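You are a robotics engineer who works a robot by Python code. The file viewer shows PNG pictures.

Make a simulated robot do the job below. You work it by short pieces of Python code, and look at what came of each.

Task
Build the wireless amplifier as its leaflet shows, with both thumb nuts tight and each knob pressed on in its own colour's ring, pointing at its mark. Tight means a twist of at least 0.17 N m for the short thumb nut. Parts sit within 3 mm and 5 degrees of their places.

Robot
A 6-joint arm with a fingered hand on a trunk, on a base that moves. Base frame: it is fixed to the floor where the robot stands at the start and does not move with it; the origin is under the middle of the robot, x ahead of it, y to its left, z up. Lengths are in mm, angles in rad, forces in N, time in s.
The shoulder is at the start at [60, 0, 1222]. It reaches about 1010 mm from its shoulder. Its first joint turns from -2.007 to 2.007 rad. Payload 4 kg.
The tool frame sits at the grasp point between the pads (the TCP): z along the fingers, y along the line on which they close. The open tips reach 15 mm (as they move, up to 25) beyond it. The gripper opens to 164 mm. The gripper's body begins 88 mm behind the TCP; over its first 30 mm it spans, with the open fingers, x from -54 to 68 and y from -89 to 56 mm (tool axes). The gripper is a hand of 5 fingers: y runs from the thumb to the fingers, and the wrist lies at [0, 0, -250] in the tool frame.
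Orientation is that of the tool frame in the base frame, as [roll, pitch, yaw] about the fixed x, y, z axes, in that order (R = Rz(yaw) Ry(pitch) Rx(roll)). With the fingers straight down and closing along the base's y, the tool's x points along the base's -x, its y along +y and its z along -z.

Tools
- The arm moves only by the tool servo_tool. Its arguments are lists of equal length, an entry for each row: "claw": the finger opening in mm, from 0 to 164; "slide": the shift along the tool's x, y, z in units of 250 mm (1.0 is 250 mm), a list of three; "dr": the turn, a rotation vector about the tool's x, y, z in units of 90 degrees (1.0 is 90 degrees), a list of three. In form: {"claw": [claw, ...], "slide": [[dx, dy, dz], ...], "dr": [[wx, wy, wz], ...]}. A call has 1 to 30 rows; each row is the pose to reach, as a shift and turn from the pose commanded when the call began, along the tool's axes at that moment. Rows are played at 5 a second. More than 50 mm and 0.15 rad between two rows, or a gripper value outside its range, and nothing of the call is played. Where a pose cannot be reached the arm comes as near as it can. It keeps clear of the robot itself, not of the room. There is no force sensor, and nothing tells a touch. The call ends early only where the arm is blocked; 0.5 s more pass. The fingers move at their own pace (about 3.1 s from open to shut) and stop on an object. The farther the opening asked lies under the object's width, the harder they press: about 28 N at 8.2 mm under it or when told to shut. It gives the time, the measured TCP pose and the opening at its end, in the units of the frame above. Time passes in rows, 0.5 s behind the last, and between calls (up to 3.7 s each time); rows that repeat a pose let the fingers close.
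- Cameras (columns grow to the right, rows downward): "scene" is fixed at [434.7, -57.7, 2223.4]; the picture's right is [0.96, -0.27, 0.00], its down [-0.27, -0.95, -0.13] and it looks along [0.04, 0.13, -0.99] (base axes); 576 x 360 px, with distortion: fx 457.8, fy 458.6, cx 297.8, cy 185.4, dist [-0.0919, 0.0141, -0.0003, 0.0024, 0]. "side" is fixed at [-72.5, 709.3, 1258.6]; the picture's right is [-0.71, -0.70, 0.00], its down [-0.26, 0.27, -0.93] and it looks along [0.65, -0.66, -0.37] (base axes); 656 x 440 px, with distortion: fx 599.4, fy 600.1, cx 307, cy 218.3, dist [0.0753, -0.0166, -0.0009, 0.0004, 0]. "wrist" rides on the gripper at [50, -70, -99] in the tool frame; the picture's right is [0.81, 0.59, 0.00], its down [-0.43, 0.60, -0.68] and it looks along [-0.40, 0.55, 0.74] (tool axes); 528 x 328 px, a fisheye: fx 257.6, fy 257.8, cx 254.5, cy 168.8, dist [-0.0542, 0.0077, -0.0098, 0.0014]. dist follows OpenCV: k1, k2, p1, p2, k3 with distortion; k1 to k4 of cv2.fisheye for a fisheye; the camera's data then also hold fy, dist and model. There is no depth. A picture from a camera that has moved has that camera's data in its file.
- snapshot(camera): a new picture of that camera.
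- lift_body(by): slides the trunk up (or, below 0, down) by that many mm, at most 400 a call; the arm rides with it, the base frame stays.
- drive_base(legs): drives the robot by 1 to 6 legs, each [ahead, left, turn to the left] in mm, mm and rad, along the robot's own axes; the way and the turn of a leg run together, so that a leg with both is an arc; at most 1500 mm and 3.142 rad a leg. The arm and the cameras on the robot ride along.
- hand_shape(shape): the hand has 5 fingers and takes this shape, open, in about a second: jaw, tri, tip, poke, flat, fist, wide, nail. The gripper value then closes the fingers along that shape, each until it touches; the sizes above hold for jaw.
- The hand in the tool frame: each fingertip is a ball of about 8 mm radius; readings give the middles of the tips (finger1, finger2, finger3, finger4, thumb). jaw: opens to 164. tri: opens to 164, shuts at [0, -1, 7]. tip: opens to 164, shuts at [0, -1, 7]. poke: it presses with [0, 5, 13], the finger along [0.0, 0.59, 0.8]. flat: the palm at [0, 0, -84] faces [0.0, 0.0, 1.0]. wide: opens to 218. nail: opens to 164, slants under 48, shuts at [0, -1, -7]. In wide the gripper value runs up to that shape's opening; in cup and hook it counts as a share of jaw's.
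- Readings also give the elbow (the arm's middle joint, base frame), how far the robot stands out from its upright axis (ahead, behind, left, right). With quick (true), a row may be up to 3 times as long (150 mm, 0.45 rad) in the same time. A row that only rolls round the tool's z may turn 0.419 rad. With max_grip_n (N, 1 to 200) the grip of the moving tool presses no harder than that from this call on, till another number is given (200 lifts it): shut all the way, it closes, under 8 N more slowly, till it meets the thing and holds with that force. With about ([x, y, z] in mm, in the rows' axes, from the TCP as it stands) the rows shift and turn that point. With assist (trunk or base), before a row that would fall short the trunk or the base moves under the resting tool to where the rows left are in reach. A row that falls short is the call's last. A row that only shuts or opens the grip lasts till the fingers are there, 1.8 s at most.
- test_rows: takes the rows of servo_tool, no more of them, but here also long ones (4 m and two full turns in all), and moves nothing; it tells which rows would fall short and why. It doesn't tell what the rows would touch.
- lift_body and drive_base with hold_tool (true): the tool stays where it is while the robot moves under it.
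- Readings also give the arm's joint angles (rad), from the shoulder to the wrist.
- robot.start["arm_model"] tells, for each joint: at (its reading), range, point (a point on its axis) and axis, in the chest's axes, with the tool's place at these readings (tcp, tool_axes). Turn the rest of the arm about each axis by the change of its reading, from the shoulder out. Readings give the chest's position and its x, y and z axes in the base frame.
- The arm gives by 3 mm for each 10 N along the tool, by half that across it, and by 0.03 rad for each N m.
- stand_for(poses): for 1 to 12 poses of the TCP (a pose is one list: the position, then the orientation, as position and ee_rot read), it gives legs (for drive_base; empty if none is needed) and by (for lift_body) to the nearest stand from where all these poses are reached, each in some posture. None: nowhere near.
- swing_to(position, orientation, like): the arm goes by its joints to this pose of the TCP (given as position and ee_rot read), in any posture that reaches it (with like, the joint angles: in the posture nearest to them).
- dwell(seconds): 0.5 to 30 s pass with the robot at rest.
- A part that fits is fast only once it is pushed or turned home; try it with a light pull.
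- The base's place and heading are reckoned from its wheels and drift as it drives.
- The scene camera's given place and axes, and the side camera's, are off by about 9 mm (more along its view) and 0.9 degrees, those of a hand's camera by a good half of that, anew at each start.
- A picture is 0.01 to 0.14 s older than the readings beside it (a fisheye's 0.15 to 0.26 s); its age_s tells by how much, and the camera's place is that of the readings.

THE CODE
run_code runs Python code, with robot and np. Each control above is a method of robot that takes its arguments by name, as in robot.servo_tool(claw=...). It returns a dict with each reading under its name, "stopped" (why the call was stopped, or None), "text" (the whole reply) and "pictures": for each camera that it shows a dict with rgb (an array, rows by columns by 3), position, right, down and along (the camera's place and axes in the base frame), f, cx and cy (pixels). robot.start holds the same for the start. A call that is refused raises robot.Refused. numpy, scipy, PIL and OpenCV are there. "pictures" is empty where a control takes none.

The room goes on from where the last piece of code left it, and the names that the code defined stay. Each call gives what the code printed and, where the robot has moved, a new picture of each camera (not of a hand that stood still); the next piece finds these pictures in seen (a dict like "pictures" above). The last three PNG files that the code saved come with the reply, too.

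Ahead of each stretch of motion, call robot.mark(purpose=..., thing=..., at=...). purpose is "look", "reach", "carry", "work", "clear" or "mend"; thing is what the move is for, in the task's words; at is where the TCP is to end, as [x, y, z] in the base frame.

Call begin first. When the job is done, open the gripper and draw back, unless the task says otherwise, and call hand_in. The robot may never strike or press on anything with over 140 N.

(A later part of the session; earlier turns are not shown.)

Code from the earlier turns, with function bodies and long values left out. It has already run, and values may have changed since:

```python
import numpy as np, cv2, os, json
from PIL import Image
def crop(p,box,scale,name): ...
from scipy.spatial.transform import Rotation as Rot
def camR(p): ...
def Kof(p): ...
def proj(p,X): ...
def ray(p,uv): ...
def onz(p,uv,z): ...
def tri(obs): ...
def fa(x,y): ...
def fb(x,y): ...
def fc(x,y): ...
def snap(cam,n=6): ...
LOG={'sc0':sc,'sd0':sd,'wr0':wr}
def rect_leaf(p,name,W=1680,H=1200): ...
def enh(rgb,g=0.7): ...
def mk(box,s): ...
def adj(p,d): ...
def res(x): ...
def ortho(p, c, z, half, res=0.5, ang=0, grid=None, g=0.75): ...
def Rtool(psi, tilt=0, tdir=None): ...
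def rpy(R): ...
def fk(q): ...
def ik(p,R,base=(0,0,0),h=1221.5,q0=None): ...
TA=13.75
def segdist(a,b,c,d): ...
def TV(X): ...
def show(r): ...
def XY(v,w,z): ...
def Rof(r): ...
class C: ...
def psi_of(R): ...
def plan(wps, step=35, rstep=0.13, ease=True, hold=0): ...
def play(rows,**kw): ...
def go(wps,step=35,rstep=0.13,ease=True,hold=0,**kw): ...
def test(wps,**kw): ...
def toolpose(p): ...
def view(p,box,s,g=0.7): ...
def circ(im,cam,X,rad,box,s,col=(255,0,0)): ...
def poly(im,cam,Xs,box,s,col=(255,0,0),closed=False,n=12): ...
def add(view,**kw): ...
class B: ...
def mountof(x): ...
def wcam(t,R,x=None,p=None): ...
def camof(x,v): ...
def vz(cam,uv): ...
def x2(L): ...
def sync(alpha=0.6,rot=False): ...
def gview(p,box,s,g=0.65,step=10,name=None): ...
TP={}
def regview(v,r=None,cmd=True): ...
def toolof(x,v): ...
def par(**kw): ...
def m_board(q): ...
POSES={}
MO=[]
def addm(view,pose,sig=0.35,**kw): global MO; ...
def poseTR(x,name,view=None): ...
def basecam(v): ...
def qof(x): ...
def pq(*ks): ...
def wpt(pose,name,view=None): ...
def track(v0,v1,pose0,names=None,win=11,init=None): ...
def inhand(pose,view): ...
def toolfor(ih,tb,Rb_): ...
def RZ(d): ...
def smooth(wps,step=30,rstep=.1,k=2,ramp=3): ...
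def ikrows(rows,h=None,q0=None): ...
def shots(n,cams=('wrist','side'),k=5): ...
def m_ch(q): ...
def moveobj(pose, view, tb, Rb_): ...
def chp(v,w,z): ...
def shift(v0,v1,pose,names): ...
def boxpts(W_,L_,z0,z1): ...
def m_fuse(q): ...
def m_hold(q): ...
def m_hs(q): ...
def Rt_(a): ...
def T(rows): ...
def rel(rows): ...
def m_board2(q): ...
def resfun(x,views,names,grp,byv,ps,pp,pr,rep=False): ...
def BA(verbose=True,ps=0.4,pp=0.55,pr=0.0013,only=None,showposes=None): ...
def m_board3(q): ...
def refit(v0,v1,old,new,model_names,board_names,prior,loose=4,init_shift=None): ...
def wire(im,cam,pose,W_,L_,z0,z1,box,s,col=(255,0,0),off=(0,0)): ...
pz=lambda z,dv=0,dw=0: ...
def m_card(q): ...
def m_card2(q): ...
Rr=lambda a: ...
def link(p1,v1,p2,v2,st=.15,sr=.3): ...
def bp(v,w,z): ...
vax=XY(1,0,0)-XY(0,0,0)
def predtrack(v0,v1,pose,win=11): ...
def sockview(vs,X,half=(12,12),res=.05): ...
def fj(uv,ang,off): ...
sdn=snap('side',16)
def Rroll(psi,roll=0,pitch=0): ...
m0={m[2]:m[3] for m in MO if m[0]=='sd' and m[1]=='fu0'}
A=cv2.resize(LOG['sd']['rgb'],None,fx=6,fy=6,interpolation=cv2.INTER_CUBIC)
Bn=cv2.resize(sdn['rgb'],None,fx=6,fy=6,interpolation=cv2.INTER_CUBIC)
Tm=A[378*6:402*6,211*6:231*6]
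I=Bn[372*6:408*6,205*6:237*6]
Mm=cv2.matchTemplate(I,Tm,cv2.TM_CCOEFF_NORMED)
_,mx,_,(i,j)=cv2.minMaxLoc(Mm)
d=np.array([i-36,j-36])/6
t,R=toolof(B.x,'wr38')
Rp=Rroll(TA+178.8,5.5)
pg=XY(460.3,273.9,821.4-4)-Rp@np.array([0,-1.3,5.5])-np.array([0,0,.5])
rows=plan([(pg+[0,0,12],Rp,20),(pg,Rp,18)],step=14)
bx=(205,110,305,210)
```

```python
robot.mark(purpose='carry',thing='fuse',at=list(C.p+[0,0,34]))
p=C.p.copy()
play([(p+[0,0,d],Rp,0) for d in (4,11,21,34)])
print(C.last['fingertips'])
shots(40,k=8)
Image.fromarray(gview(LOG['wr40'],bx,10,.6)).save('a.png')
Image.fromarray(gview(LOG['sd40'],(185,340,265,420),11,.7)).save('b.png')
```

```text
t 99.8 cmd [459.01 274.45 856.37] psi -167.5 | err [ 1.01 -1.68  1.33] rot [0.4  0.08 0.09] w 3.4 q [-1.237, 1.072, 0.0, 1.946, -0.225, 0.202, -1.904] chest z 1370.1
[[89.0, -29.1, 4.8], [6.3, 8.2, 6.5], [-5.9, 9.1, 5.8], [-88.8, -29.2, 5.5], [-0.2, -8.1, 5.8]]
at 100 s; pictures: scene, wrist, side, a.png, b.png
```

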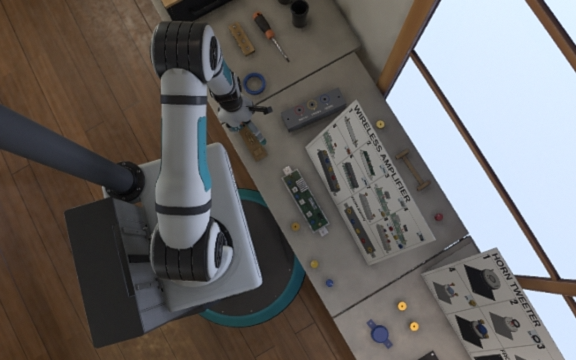

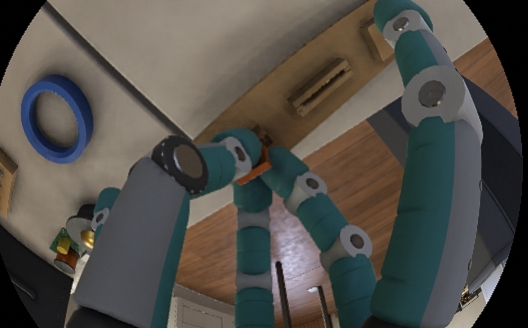

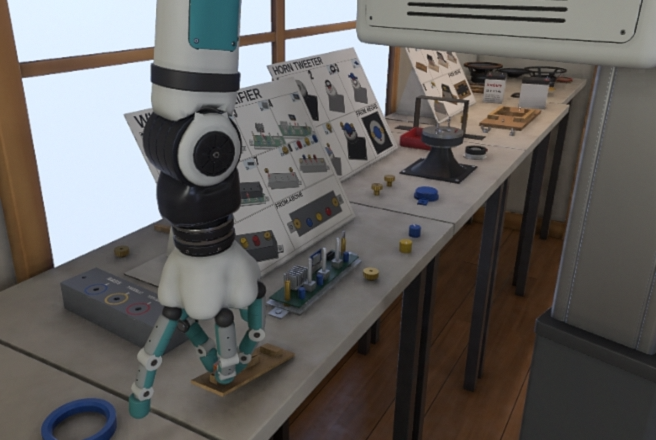

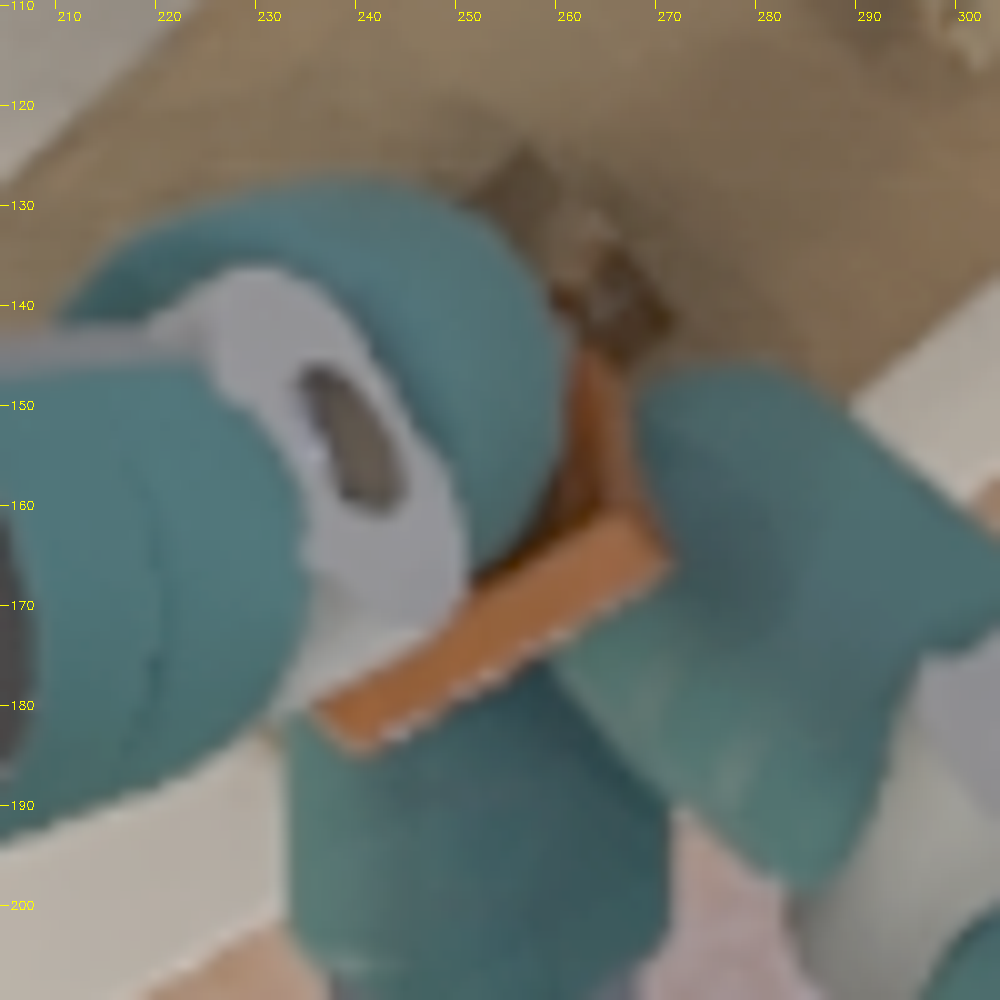

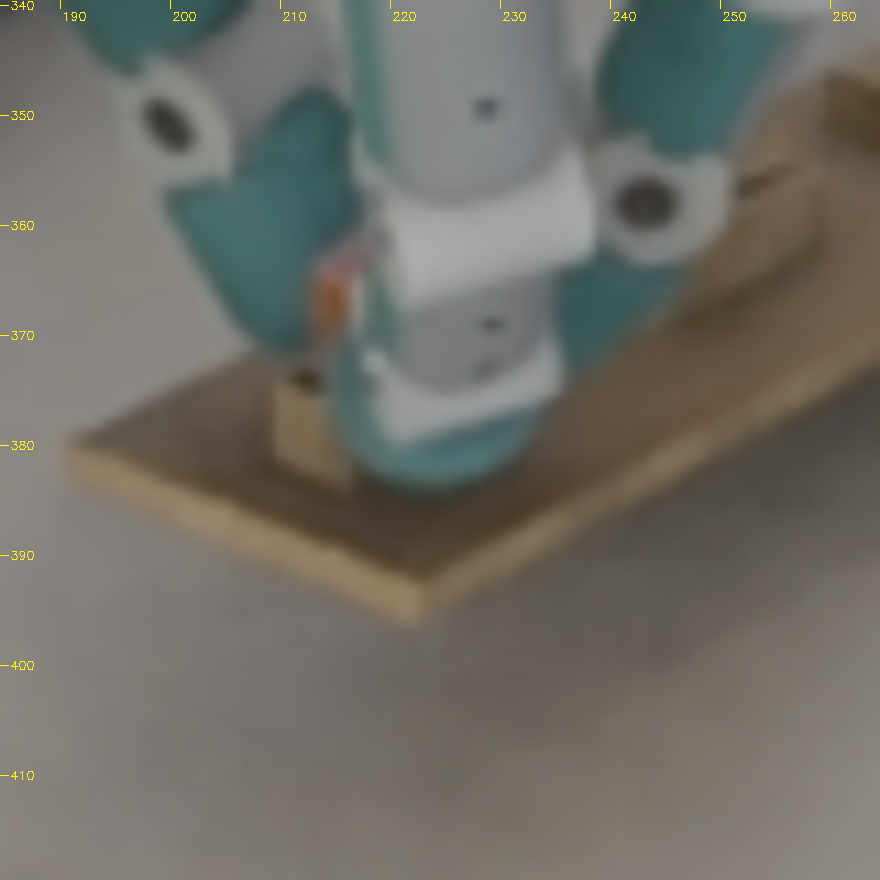

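```python
POSES['fu2']=dict(model='fuse',prior=[460,274,822,0,0,-1],sig=[10,10,5,10,10,10])
bx1=(225,120,285,195)
Image.fromarray(np.hstack([gview(LOG['wr39'],bx1,13,.5,5),gview(LOG['wr40'],bx1,13,.5,5)])).save('a.png')
Image.fromarray(np.hstack([gview(LOG['sd39'],(180,330,310,430),6,.7),gview(LOG['sd40'],(180,330,310,430),6,.7)])).save('b.png')
Image.fromarray(np.hstack([gview(LOG['wr39'],(180,0,430,170),3,.6,20),gview(LOG['wr40'],(180,0,430,170),3,.6,20)])).save('c.png')
```

```text
at 100 s; pictures: a.png, b.png, c.png
```

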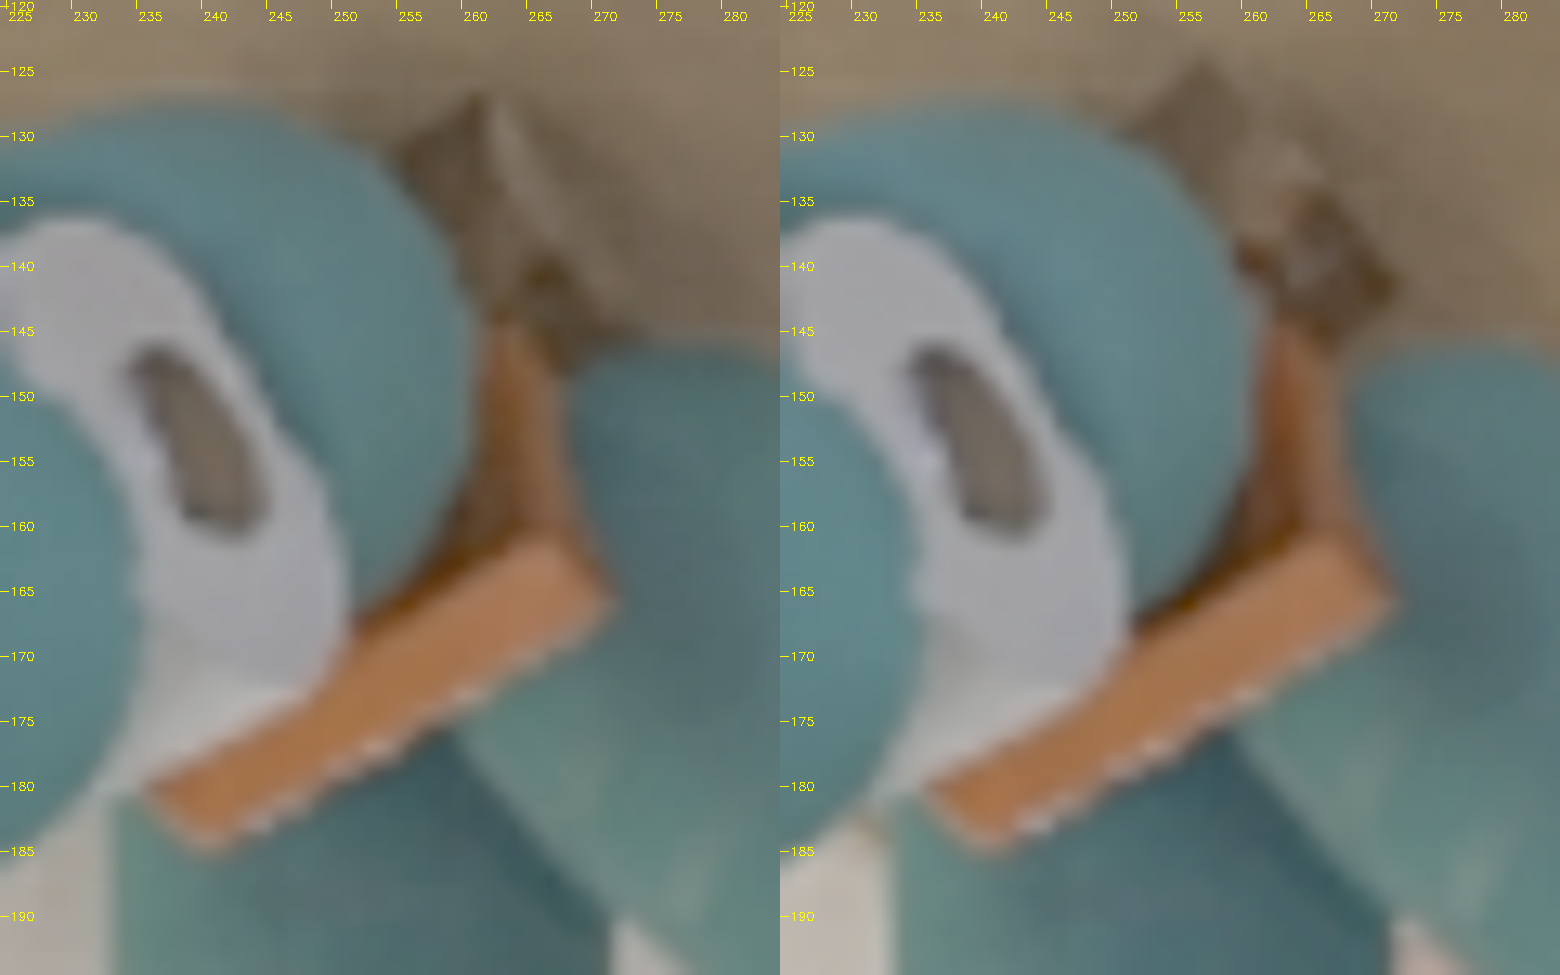

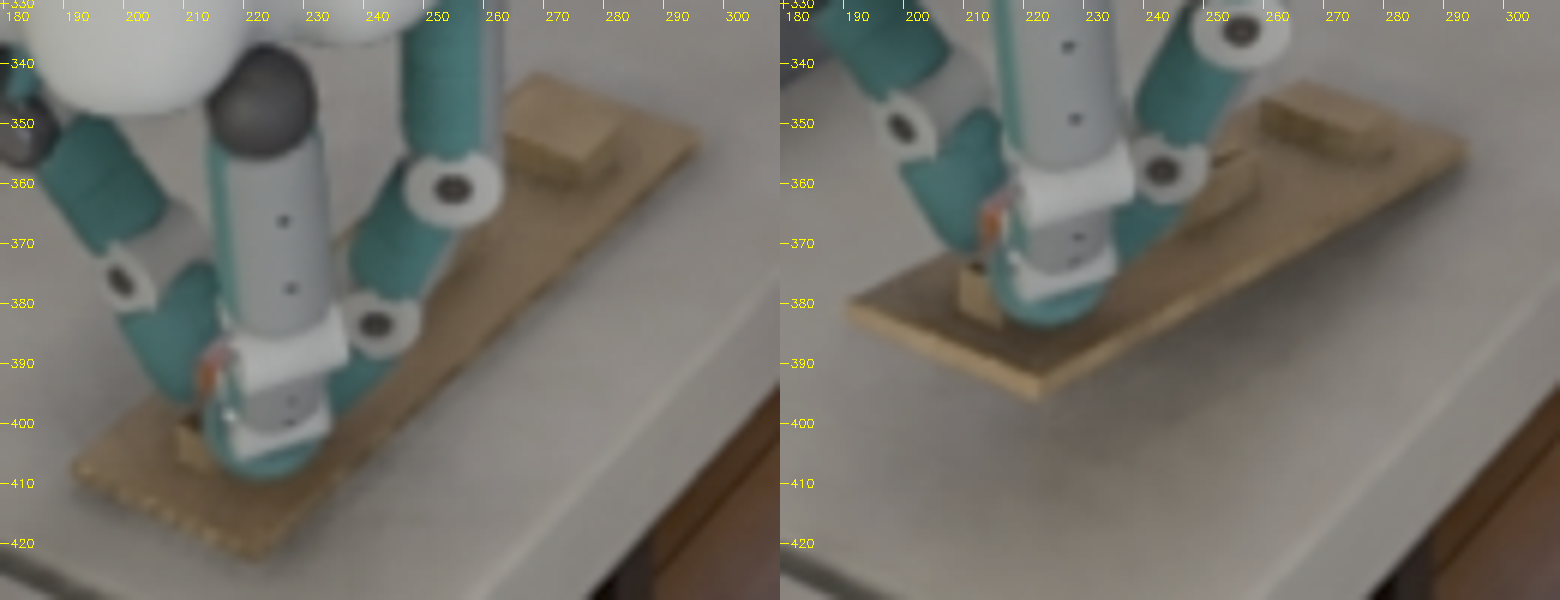

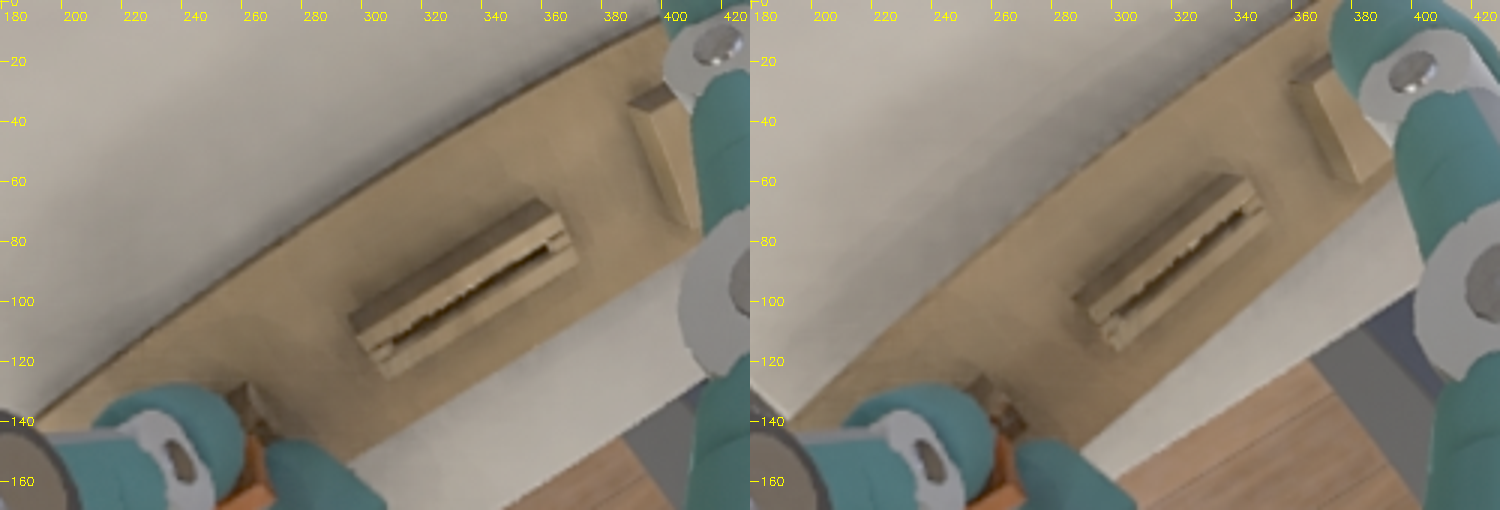

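```python
addm('wr39','fu2',0.4,tFR=(272.3,166.2),tBR=(266.0,160.0),tFL=(240.6,185.8),tBL=(235.0,180.3),bBR=(263.2,143.0))
POSES['ho1']=dict(model='hold',prior=[459,218,801,0,0,-1],sig=[10,10,5,5,5,5])
POSES['ho2']=dict(model='hold',prior=[459,218,815,14,0,-1],sig=[10,10,10,10,10,10])
addm('sd39','ho1',0.5,tBL=(190.6,407.0),tFL=(222.0,421.5),tFR=(296.6,352.3),tBR=(268.5,341.3))
addm('sd40','ho2',0.5,tBL=(190.0,379.2),tFL=(222.3,392.4),tFR=(294.5,353.0),tBR=(266.0,342.3))
BA(verbose=['wr39','sd39','sd40'],showposes=['fu1','fu2','ho0','ho1','ho2'])
ih=inhand('fu2','wr39'); print(ih[0]); print(ih[1])
t,R=toolof(B.x,'wr39'); print(TV(t))
for f in [[6.3,8.2,6.5],[-5.9,9.1,5.8],[-0.2,-8.1,5.8]]: print(TV(t+R@np.array(f)))
im=gview(LOG['wr39'],bx1,13,.5,5); wire(im,B.cam['wr39'],'fu2',2.37,9.31,0,-12.57,bx1,13,(0,0,255)); Image.fromarray(im).save('a.png')
```

```text
wr39 fu2 rms 0.23 {} d [-0.    0.   -0.04] [ 0.  0. -0.]
sd39 ho1 rms 0.12 {} d [  2.48  -2.44 -14.28] [-0.37  0.21 -0.33]
sd40 ho2 rms 0.15 {} d [  2.48  -2.44 -14.28] [-0.37  0.21 -0.33]
mount [-0.46  1.94 10.72] [-0.16  0.37  0.13] +- [0.25 0.27 0.94] [0.06 0.06 0.08]
ho0 [456.54 222.   799.77   0.05  -0.1   -1.  ] +- [0.39 0.43 1.06 0.22 0.27 0.2 ]
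fu1 [460.2  273.73 820.5    0.3    0.17  -1.28] +- [0.45 0.47 1.1  0.7  1.17 1.19]
fu2 [461.18 273.19 825.85  -1.58  -1.64   1.09] +- [1.1  0.82 1.65 1.15 1.48 1.05]
ho1 [459.28 223.6  800.65   0.16  -0.95  -0.9 ] +- [2.67 3.46 3.3  0.51 0.96 0.42]
ho2 [460.14 223.71 818.23  14.17  -0.5   -0.15] +- [3.34 4.34 4.   0.38 0.82 0.43]
[ 1.21 -1.85 -2.04]
[[-0.04 -1.    0.06]
 [-1.    0.04  0.03]
 [-0.03 -0.06 -1.  ]]
[[459.34 274.25 823.72]]
[[451.   267.57 817.81]]
[[450.34 279.8  817.44]]
[[467.42 273.78 817.9 ]]
at 100 s; pictures: a.png
```

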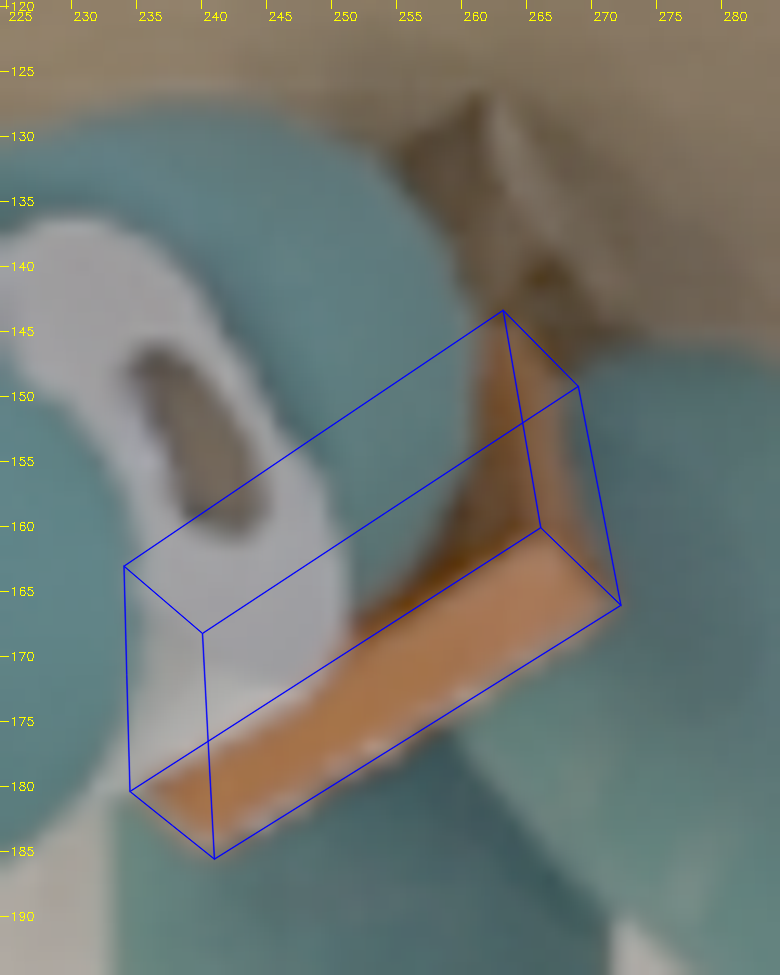

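```python
wax=XY(0,1,0)-XY(0,0,0); zax=np.array([0,0,1.])
def rotT(rv=0,rw=0,rz=0): return Rot.from_rotvec((vax*rv+wax*rw+zax*rz)*np.pi/180).as_matrix()
piv_t=np.array([0,0,14.])   # blades, in tool frame
piv0=pg+Rp@piv_t
def fpose(dz,rv=0,rw=0,rz=0,dv=0,dw=0):
    R=rotT(rv,rw,rz)@Rp; return (piv0+vax*dv+wax*dw+[0,0,dz]-R@piv_t,R,0)
rows=[fpose(28,0.5,0,0),fpose(20,1.5,.3,-.4),fpose(13,3,.6,-.8),fpose(9,4,1,-1.2),fpose(7,4.5,1,-1.5)]
robot.mark(purpose='mend',thing='fuse',at=list(rows[-1][0]))
play(rows)
shots(41,k=8)
Image.fromarray(np.hstack([gview(LOG['wr40'],bx1,13,.5,5),gview(LOG['wr41'],bx1,13,.5,5)])).save('a.png')
Image.fromarray(np.hstack([gview(LOG['sd39'],(180,330,310,430),6,.7),gview(LOG['sd41'],(180,330,310,430),6,.7)])).save('b.png')
```

```text
t 101.1 cmd [459.28 273.35 829.43] psi -168.9 | err [-0.08 -0.58  1.87] rot [ 0.   -0.09 -0.01] w 3.2 q [-1.204, 1.136, 0.0, 1.934, 0.066, 0.093, -2.203] chest z 1370.2
at 101 s; pictures: scene, wrist, side, a.png, b.png
```

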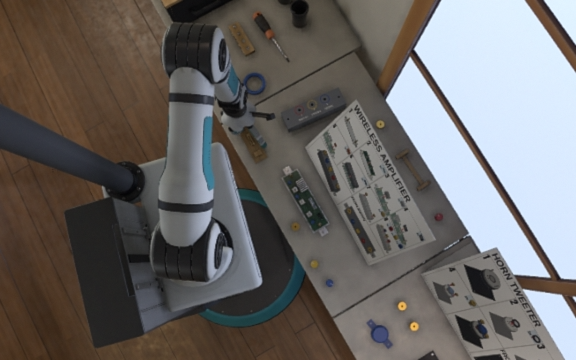

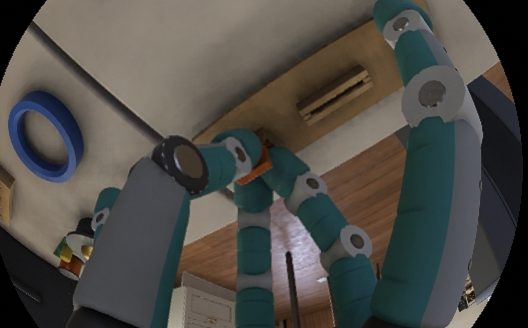

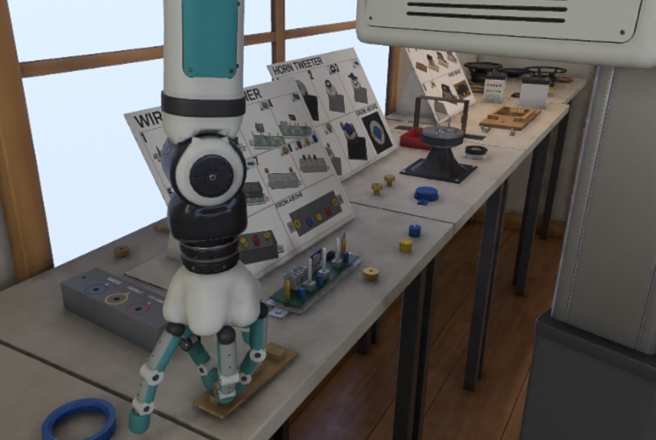

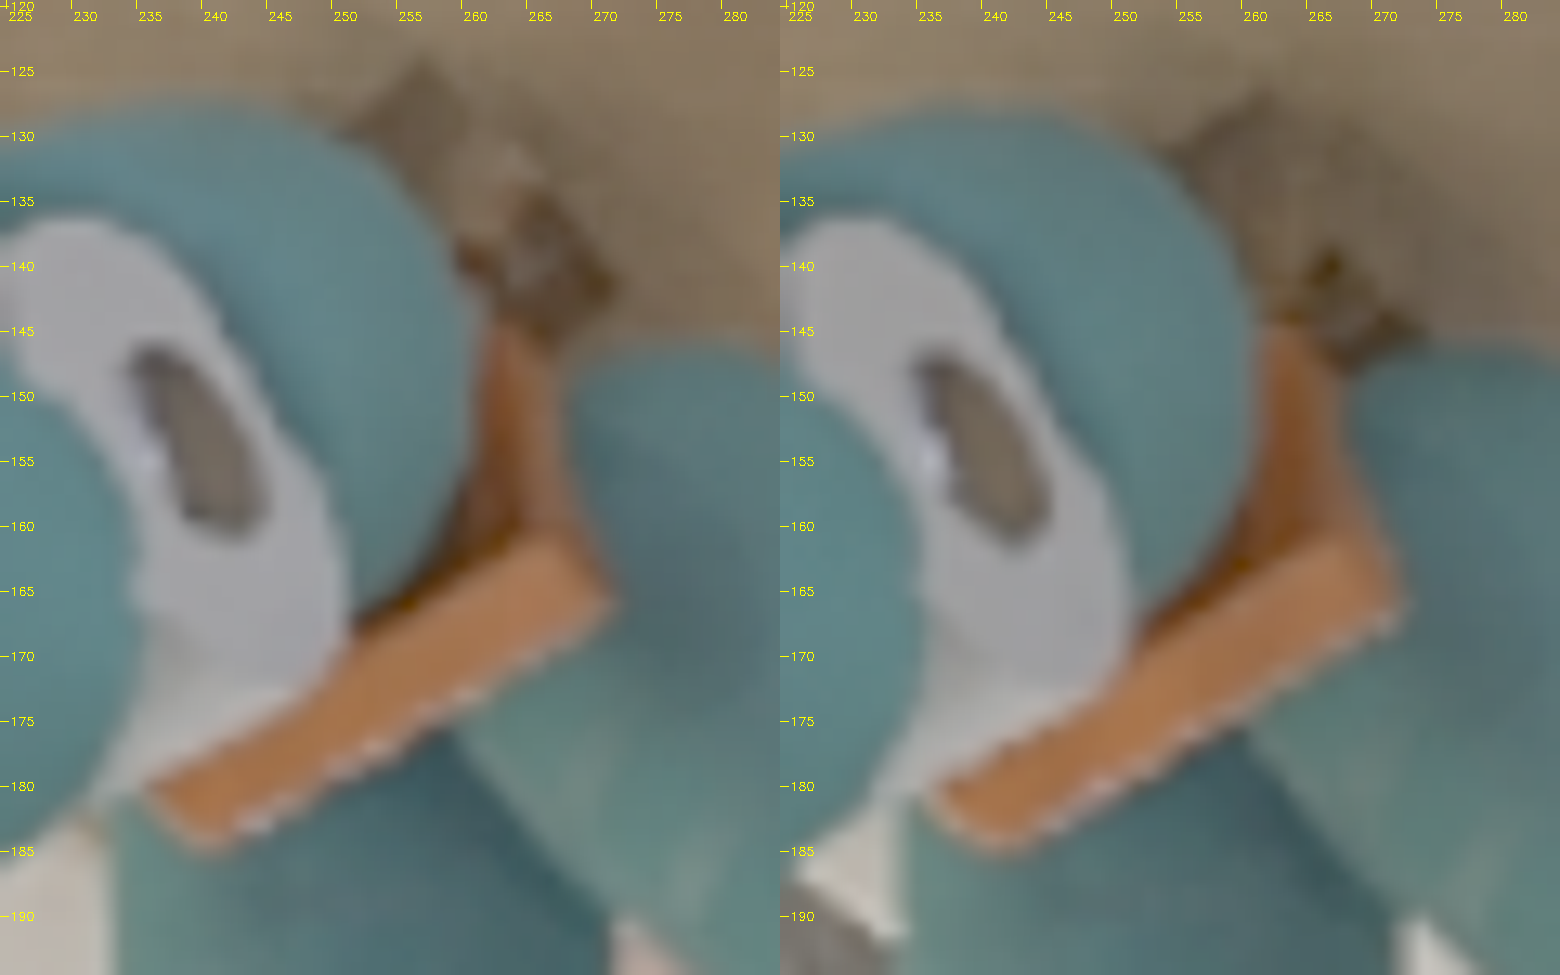

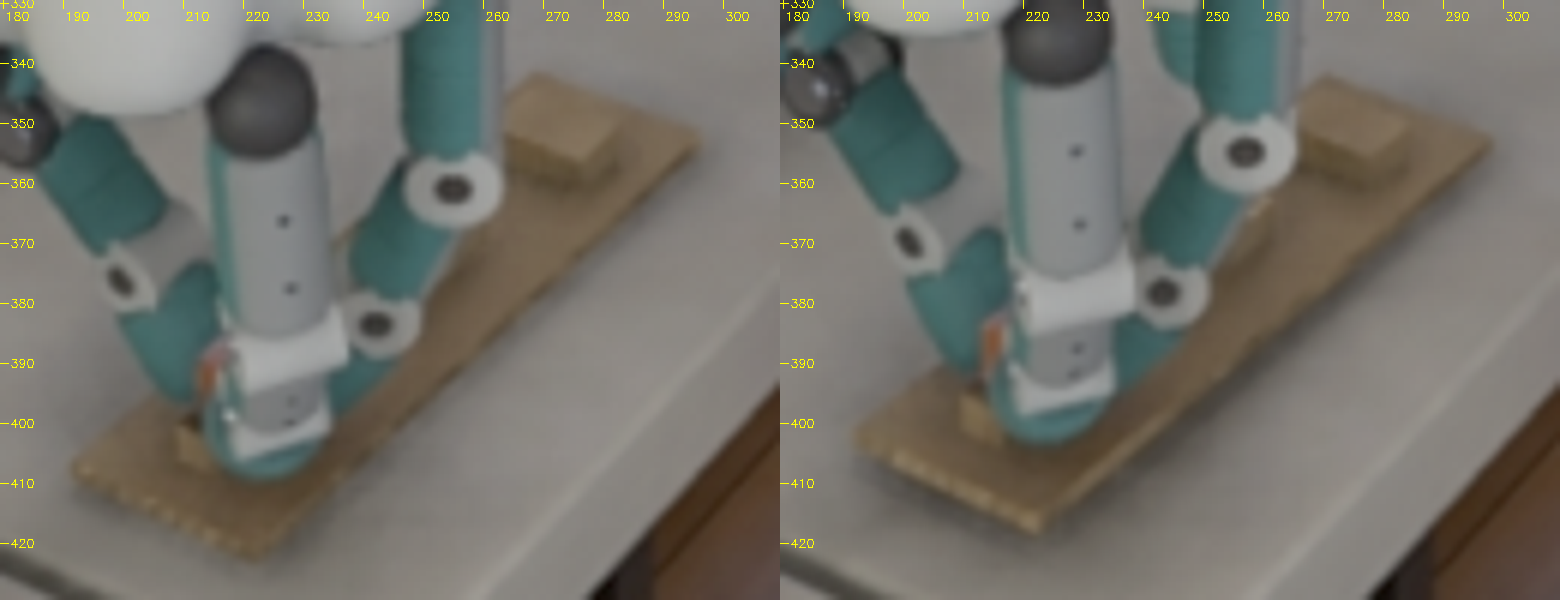

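```python
r1=fpose(3,2.5,.5,-1); r2=fpose(-.3,1,0,-.7)
robot.mark(purpose='mend',thing='fuse',at=list(r2[0]+[0,0,2.8]))
rows=[r1,r2,(r2[0],r2[1],15),(r2[0],r2[1],15),(r2[0],r2[1],15),(r2[0]+[0,0,2.8],r2[1],15)]
play(rows)
print(C.last['fingertips'])
shots(42,k=8)
Image.fromarray(np.hstack([gview(LOG['wr41'],bx1,13,.5,5),gview(LOG['wr42'],bx1,13,.5,5)])).save('a.png')
Image.fromarray(np.hstack([gview(LOG['sd39'],(180,330,310,430),6,.7),gview(LOG['sd42'],(180,330,310,430),6,.7)])).save('b.png')
```

```text
t 103.6 cmd [459.03 274.21 824.9 ] psi -168.1 | err [-0.25 -0.2   1.1 ] rot [ 0.2  -0.13 -0.17] w 14.2 q [-1.234, 1.155, 0.0, 1.89, -0.255, 0.161, -1.859] chest z 1370.2
[[108.4, -34.1, -6.0], [9.6, 12.0, 7.0], [-8.0, 11.3, 6.2], [-111.8, -37.0, -11.3], [-0.1, -16.0, 7.1]]
at 104 s; pictures: scene, wrist, side, a.png, b.png
```

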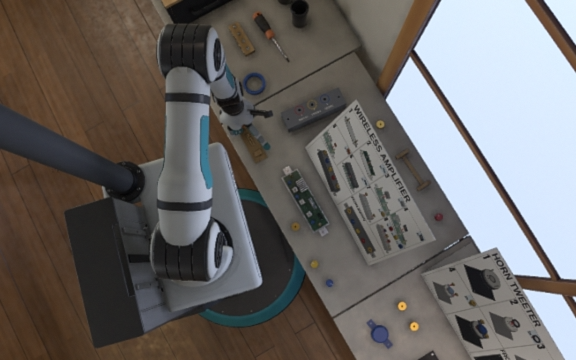

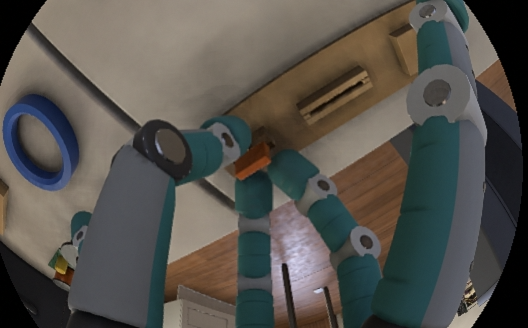

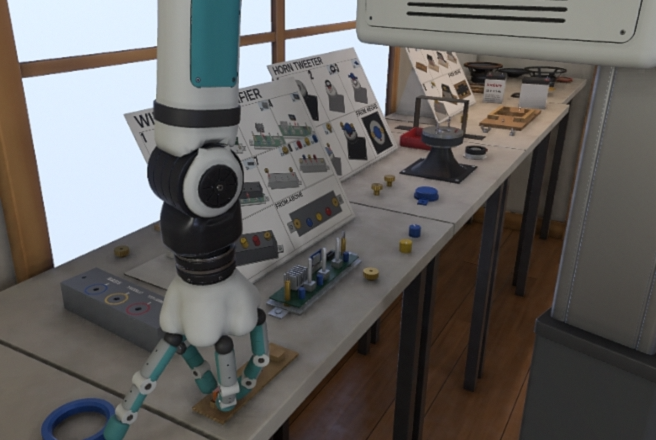

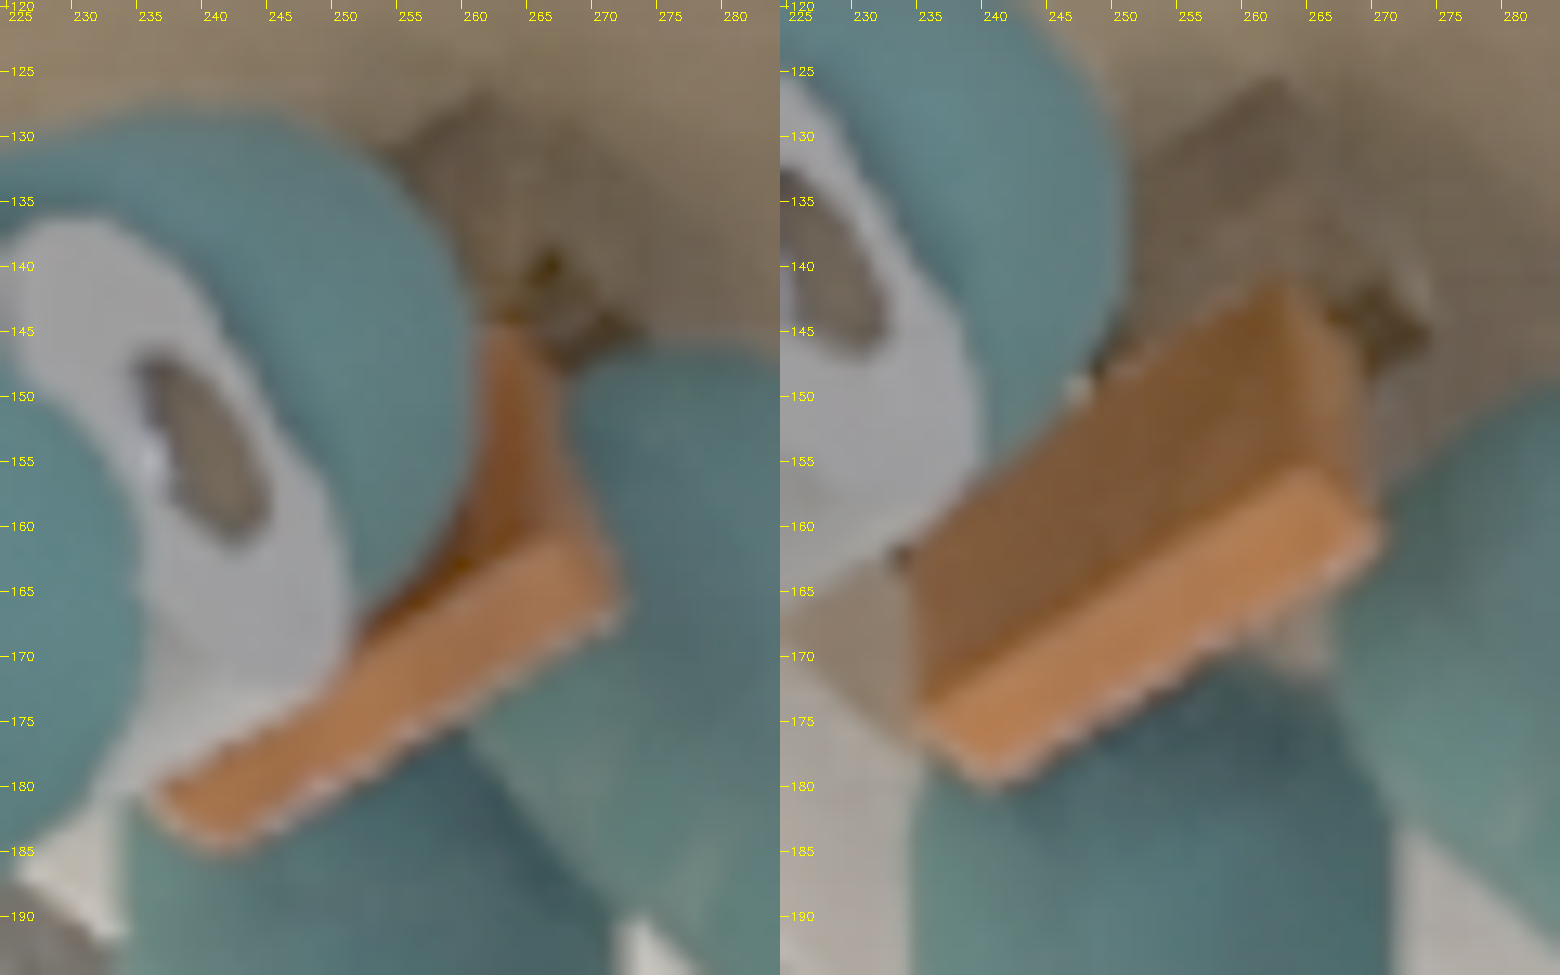

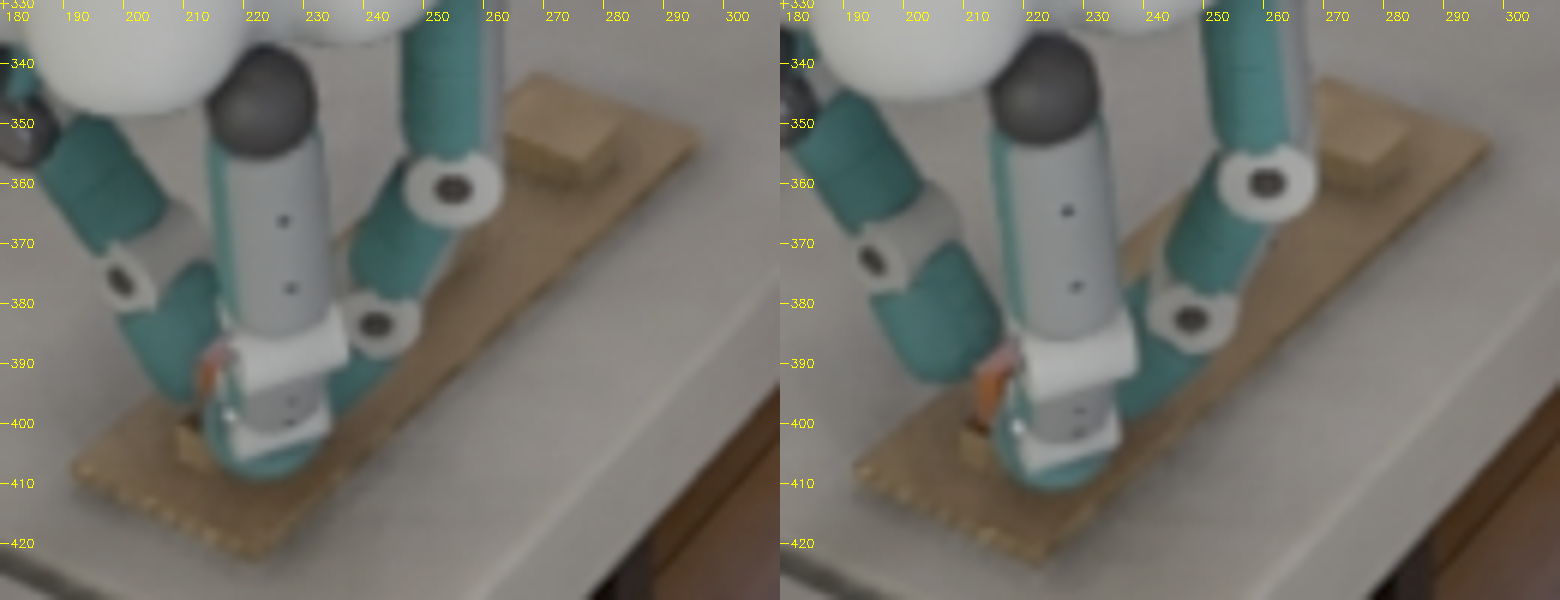

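```python
POSES['fu3']=dict(model='fuse',prior=[460,274,821.4,0,0,-1],sig=[10,10,3,3,10,10])
addm('wr42','fu3',0.4,tBL=(234.2,174.8),tFL=(240.6,181.4),tFR=(271.7,161.3),tBR=(265.3,154.7),bBR=(263.3,140.3),bBL=(234.0,161.3))
BA(verbose=['wr42'],showposes=['fu0','fu1','fu2','fu3'])
pq('fuL','fuT','fuH')
ih=inhand('fu3','wr42'); print(ih[0]); print(ih[1])
t,R=toolof(B.x,'wr42'); print(TV(t))
im=gview(LOG['wr42'],bx1,13,.5,5); wire(im,B.cam['wr42'],'fu3',B.q['fuT'],B.q['fuL'],0,-B.q['fuH'],bx1,13,(0,0,255)); Image.fromarray(im).save('a.png')
# holder yaw from the card slot block and edge
for uv in [(222,113),(300,57),(400,5)]: print(TV(onz(B.cam['wr42'],uv,800.3)))
Image.fromarray(ortho(dict(B.cam['wr42'],rgb=LOG['wr42']['rgb']),XY(460,235,0),808.5,(65,30),.1,TA,None,.6)).save('b.png')
```

```text
wr42 fu3 rms 0.32 {} d [-0.    0.   -0.08] [-0. -0.  0.]
mount [-0.47  1.94 10.95] [-0.16  0.37  0.13] +- [0.25 0.27 0.91] [0.06 0.06 0.08]
fu0 [457.41 274.56 821.45   0.06  -0.12  -1.03] +- [0.4  0.38 1.01 0.28 0.3  0.62]
fu1 [460.18 273.76 820.24   0.36   0.03  -1.21] +- [0.45 0.47 1.08 0.7  1.17 1.18]
fu2 [460.95 273.32 825.3   -1.75  -1.95   1.18] +- [1.08 0.81 1.58 1.16 1.48 1.05]
fu3 [460.54 272.89 824.04   1.94   3.31  -1.05] +- [1.05 0.83 1.54 0.92 1.19 0.8 ]
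{'fuL': (9.37, 0.11), 'fuT': (2.42, 0.07), 'fuH': (12.63, 0.25)}
[ 0.85 -1.71  1.96]
[[-0.02 -0.99  0.11]
 [-1.    0.02 -0.06]
 [ 0.06 -0.11 -0.99]]
[[458.86 273.94 825.92]]
[[483.2  272.94 800.3 ]]
[[482.78 224.71 800.3 ]]
[[478.91 161.06 800.3 ]]
at 104 s; pictures: a.png, b.png
```

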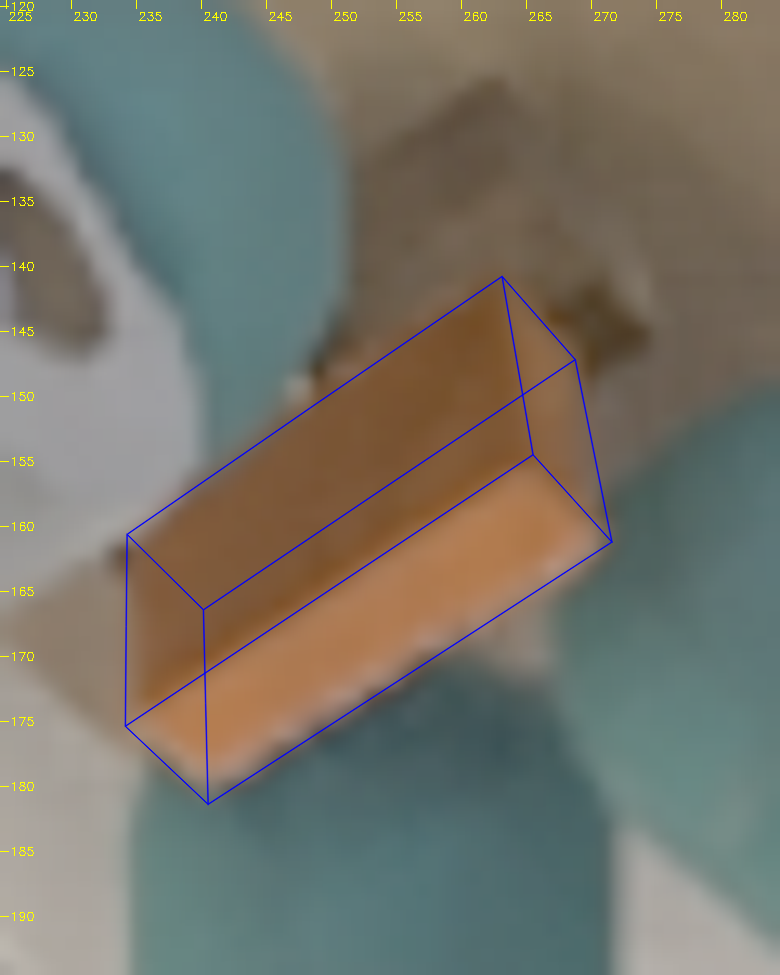

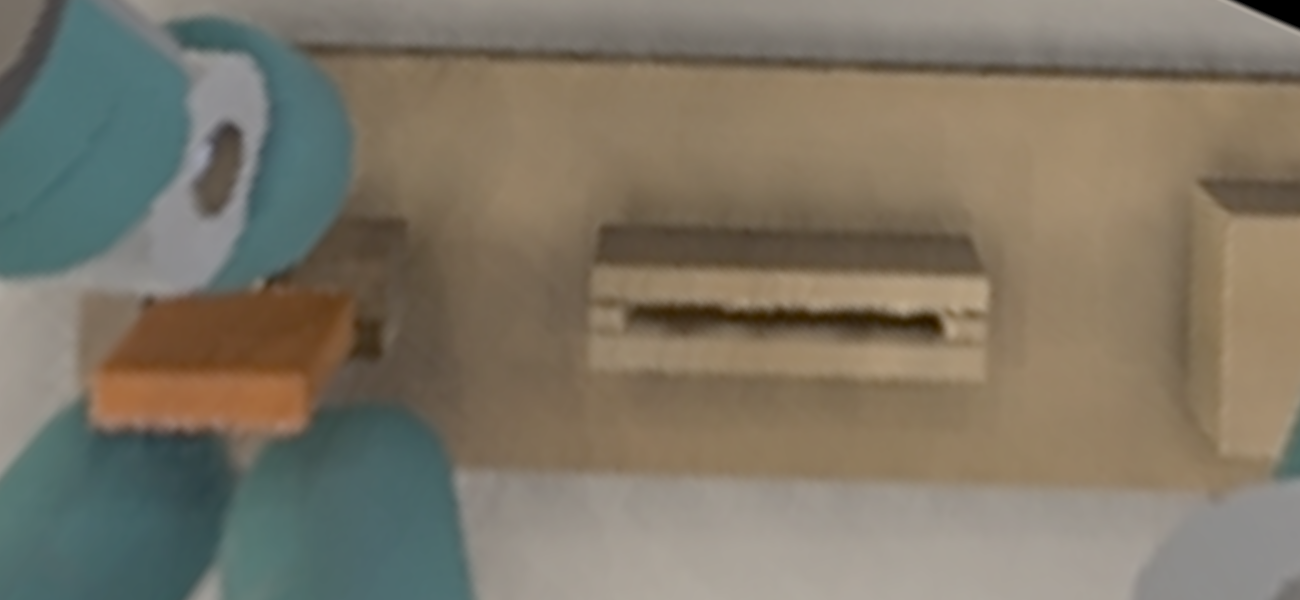

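```python
pg2=C.p+vax*0.8-wax*.3+[0,0,1.2]; Rg=C.R.copy()
robot.mark(purpose='mend',thing='fuse',at=list(pg2+[0,0,12]))
rows=[(pg2,Rg,15),(pg2,Rg,0),(pg2,Rg,0)]
play(rows,max_grip_n=12)
print(C.last['fingertips'])
shots(43,k=6)
play([(pg2+[0,0,d],Rg,0) for d in (1.5,3.5,6,9,12)])
shots(44,k=8)
Image.fromarray(np.hstack([gview(LOG['wr43'],bx1,13,.5,5),gview(LOG['wr44'],bx1,13,.5,5)])).save('a.png')
Image.fromarray(np.hstack([gview(LOG['sd43'],(180,330,310,430),6,.7),gview(LOG['sd44'],(180,330,310,430),6,.7)])).save('b.png')
```

```text
t 105.3 cmd [459.83 273.91 826.1 ] psi -168.1 | err [ 0.94 -0.18  2.  ] rot [ 0.2  -0.13 -0.17] w 1.7 q [-1.234, 1.154, 0.0, 1.894, -0.253, 0.161, -1.861] chest z 1370.2
[[100.5, -32.6, -0.7], [5.8, 8.4, 7.6], [-6.2, 7.6, 7.1], [-99.9, -31.6, -1.8], [0.6, -8.0, 6.2]]
t 106.6 cmd [459.83 273.91 838.1 ] psi -168.1 | err [0.76 0.79 2.3 ] rot [ 0.2  -0.13 -0.28] w 1.5 q [-1.232, 1.119, 0.0, 1.916, -0.239, 0.171, -1.876] chest z 1370.2
at 107 s; pictures: scene, wrist, side, a.png, b.png
```

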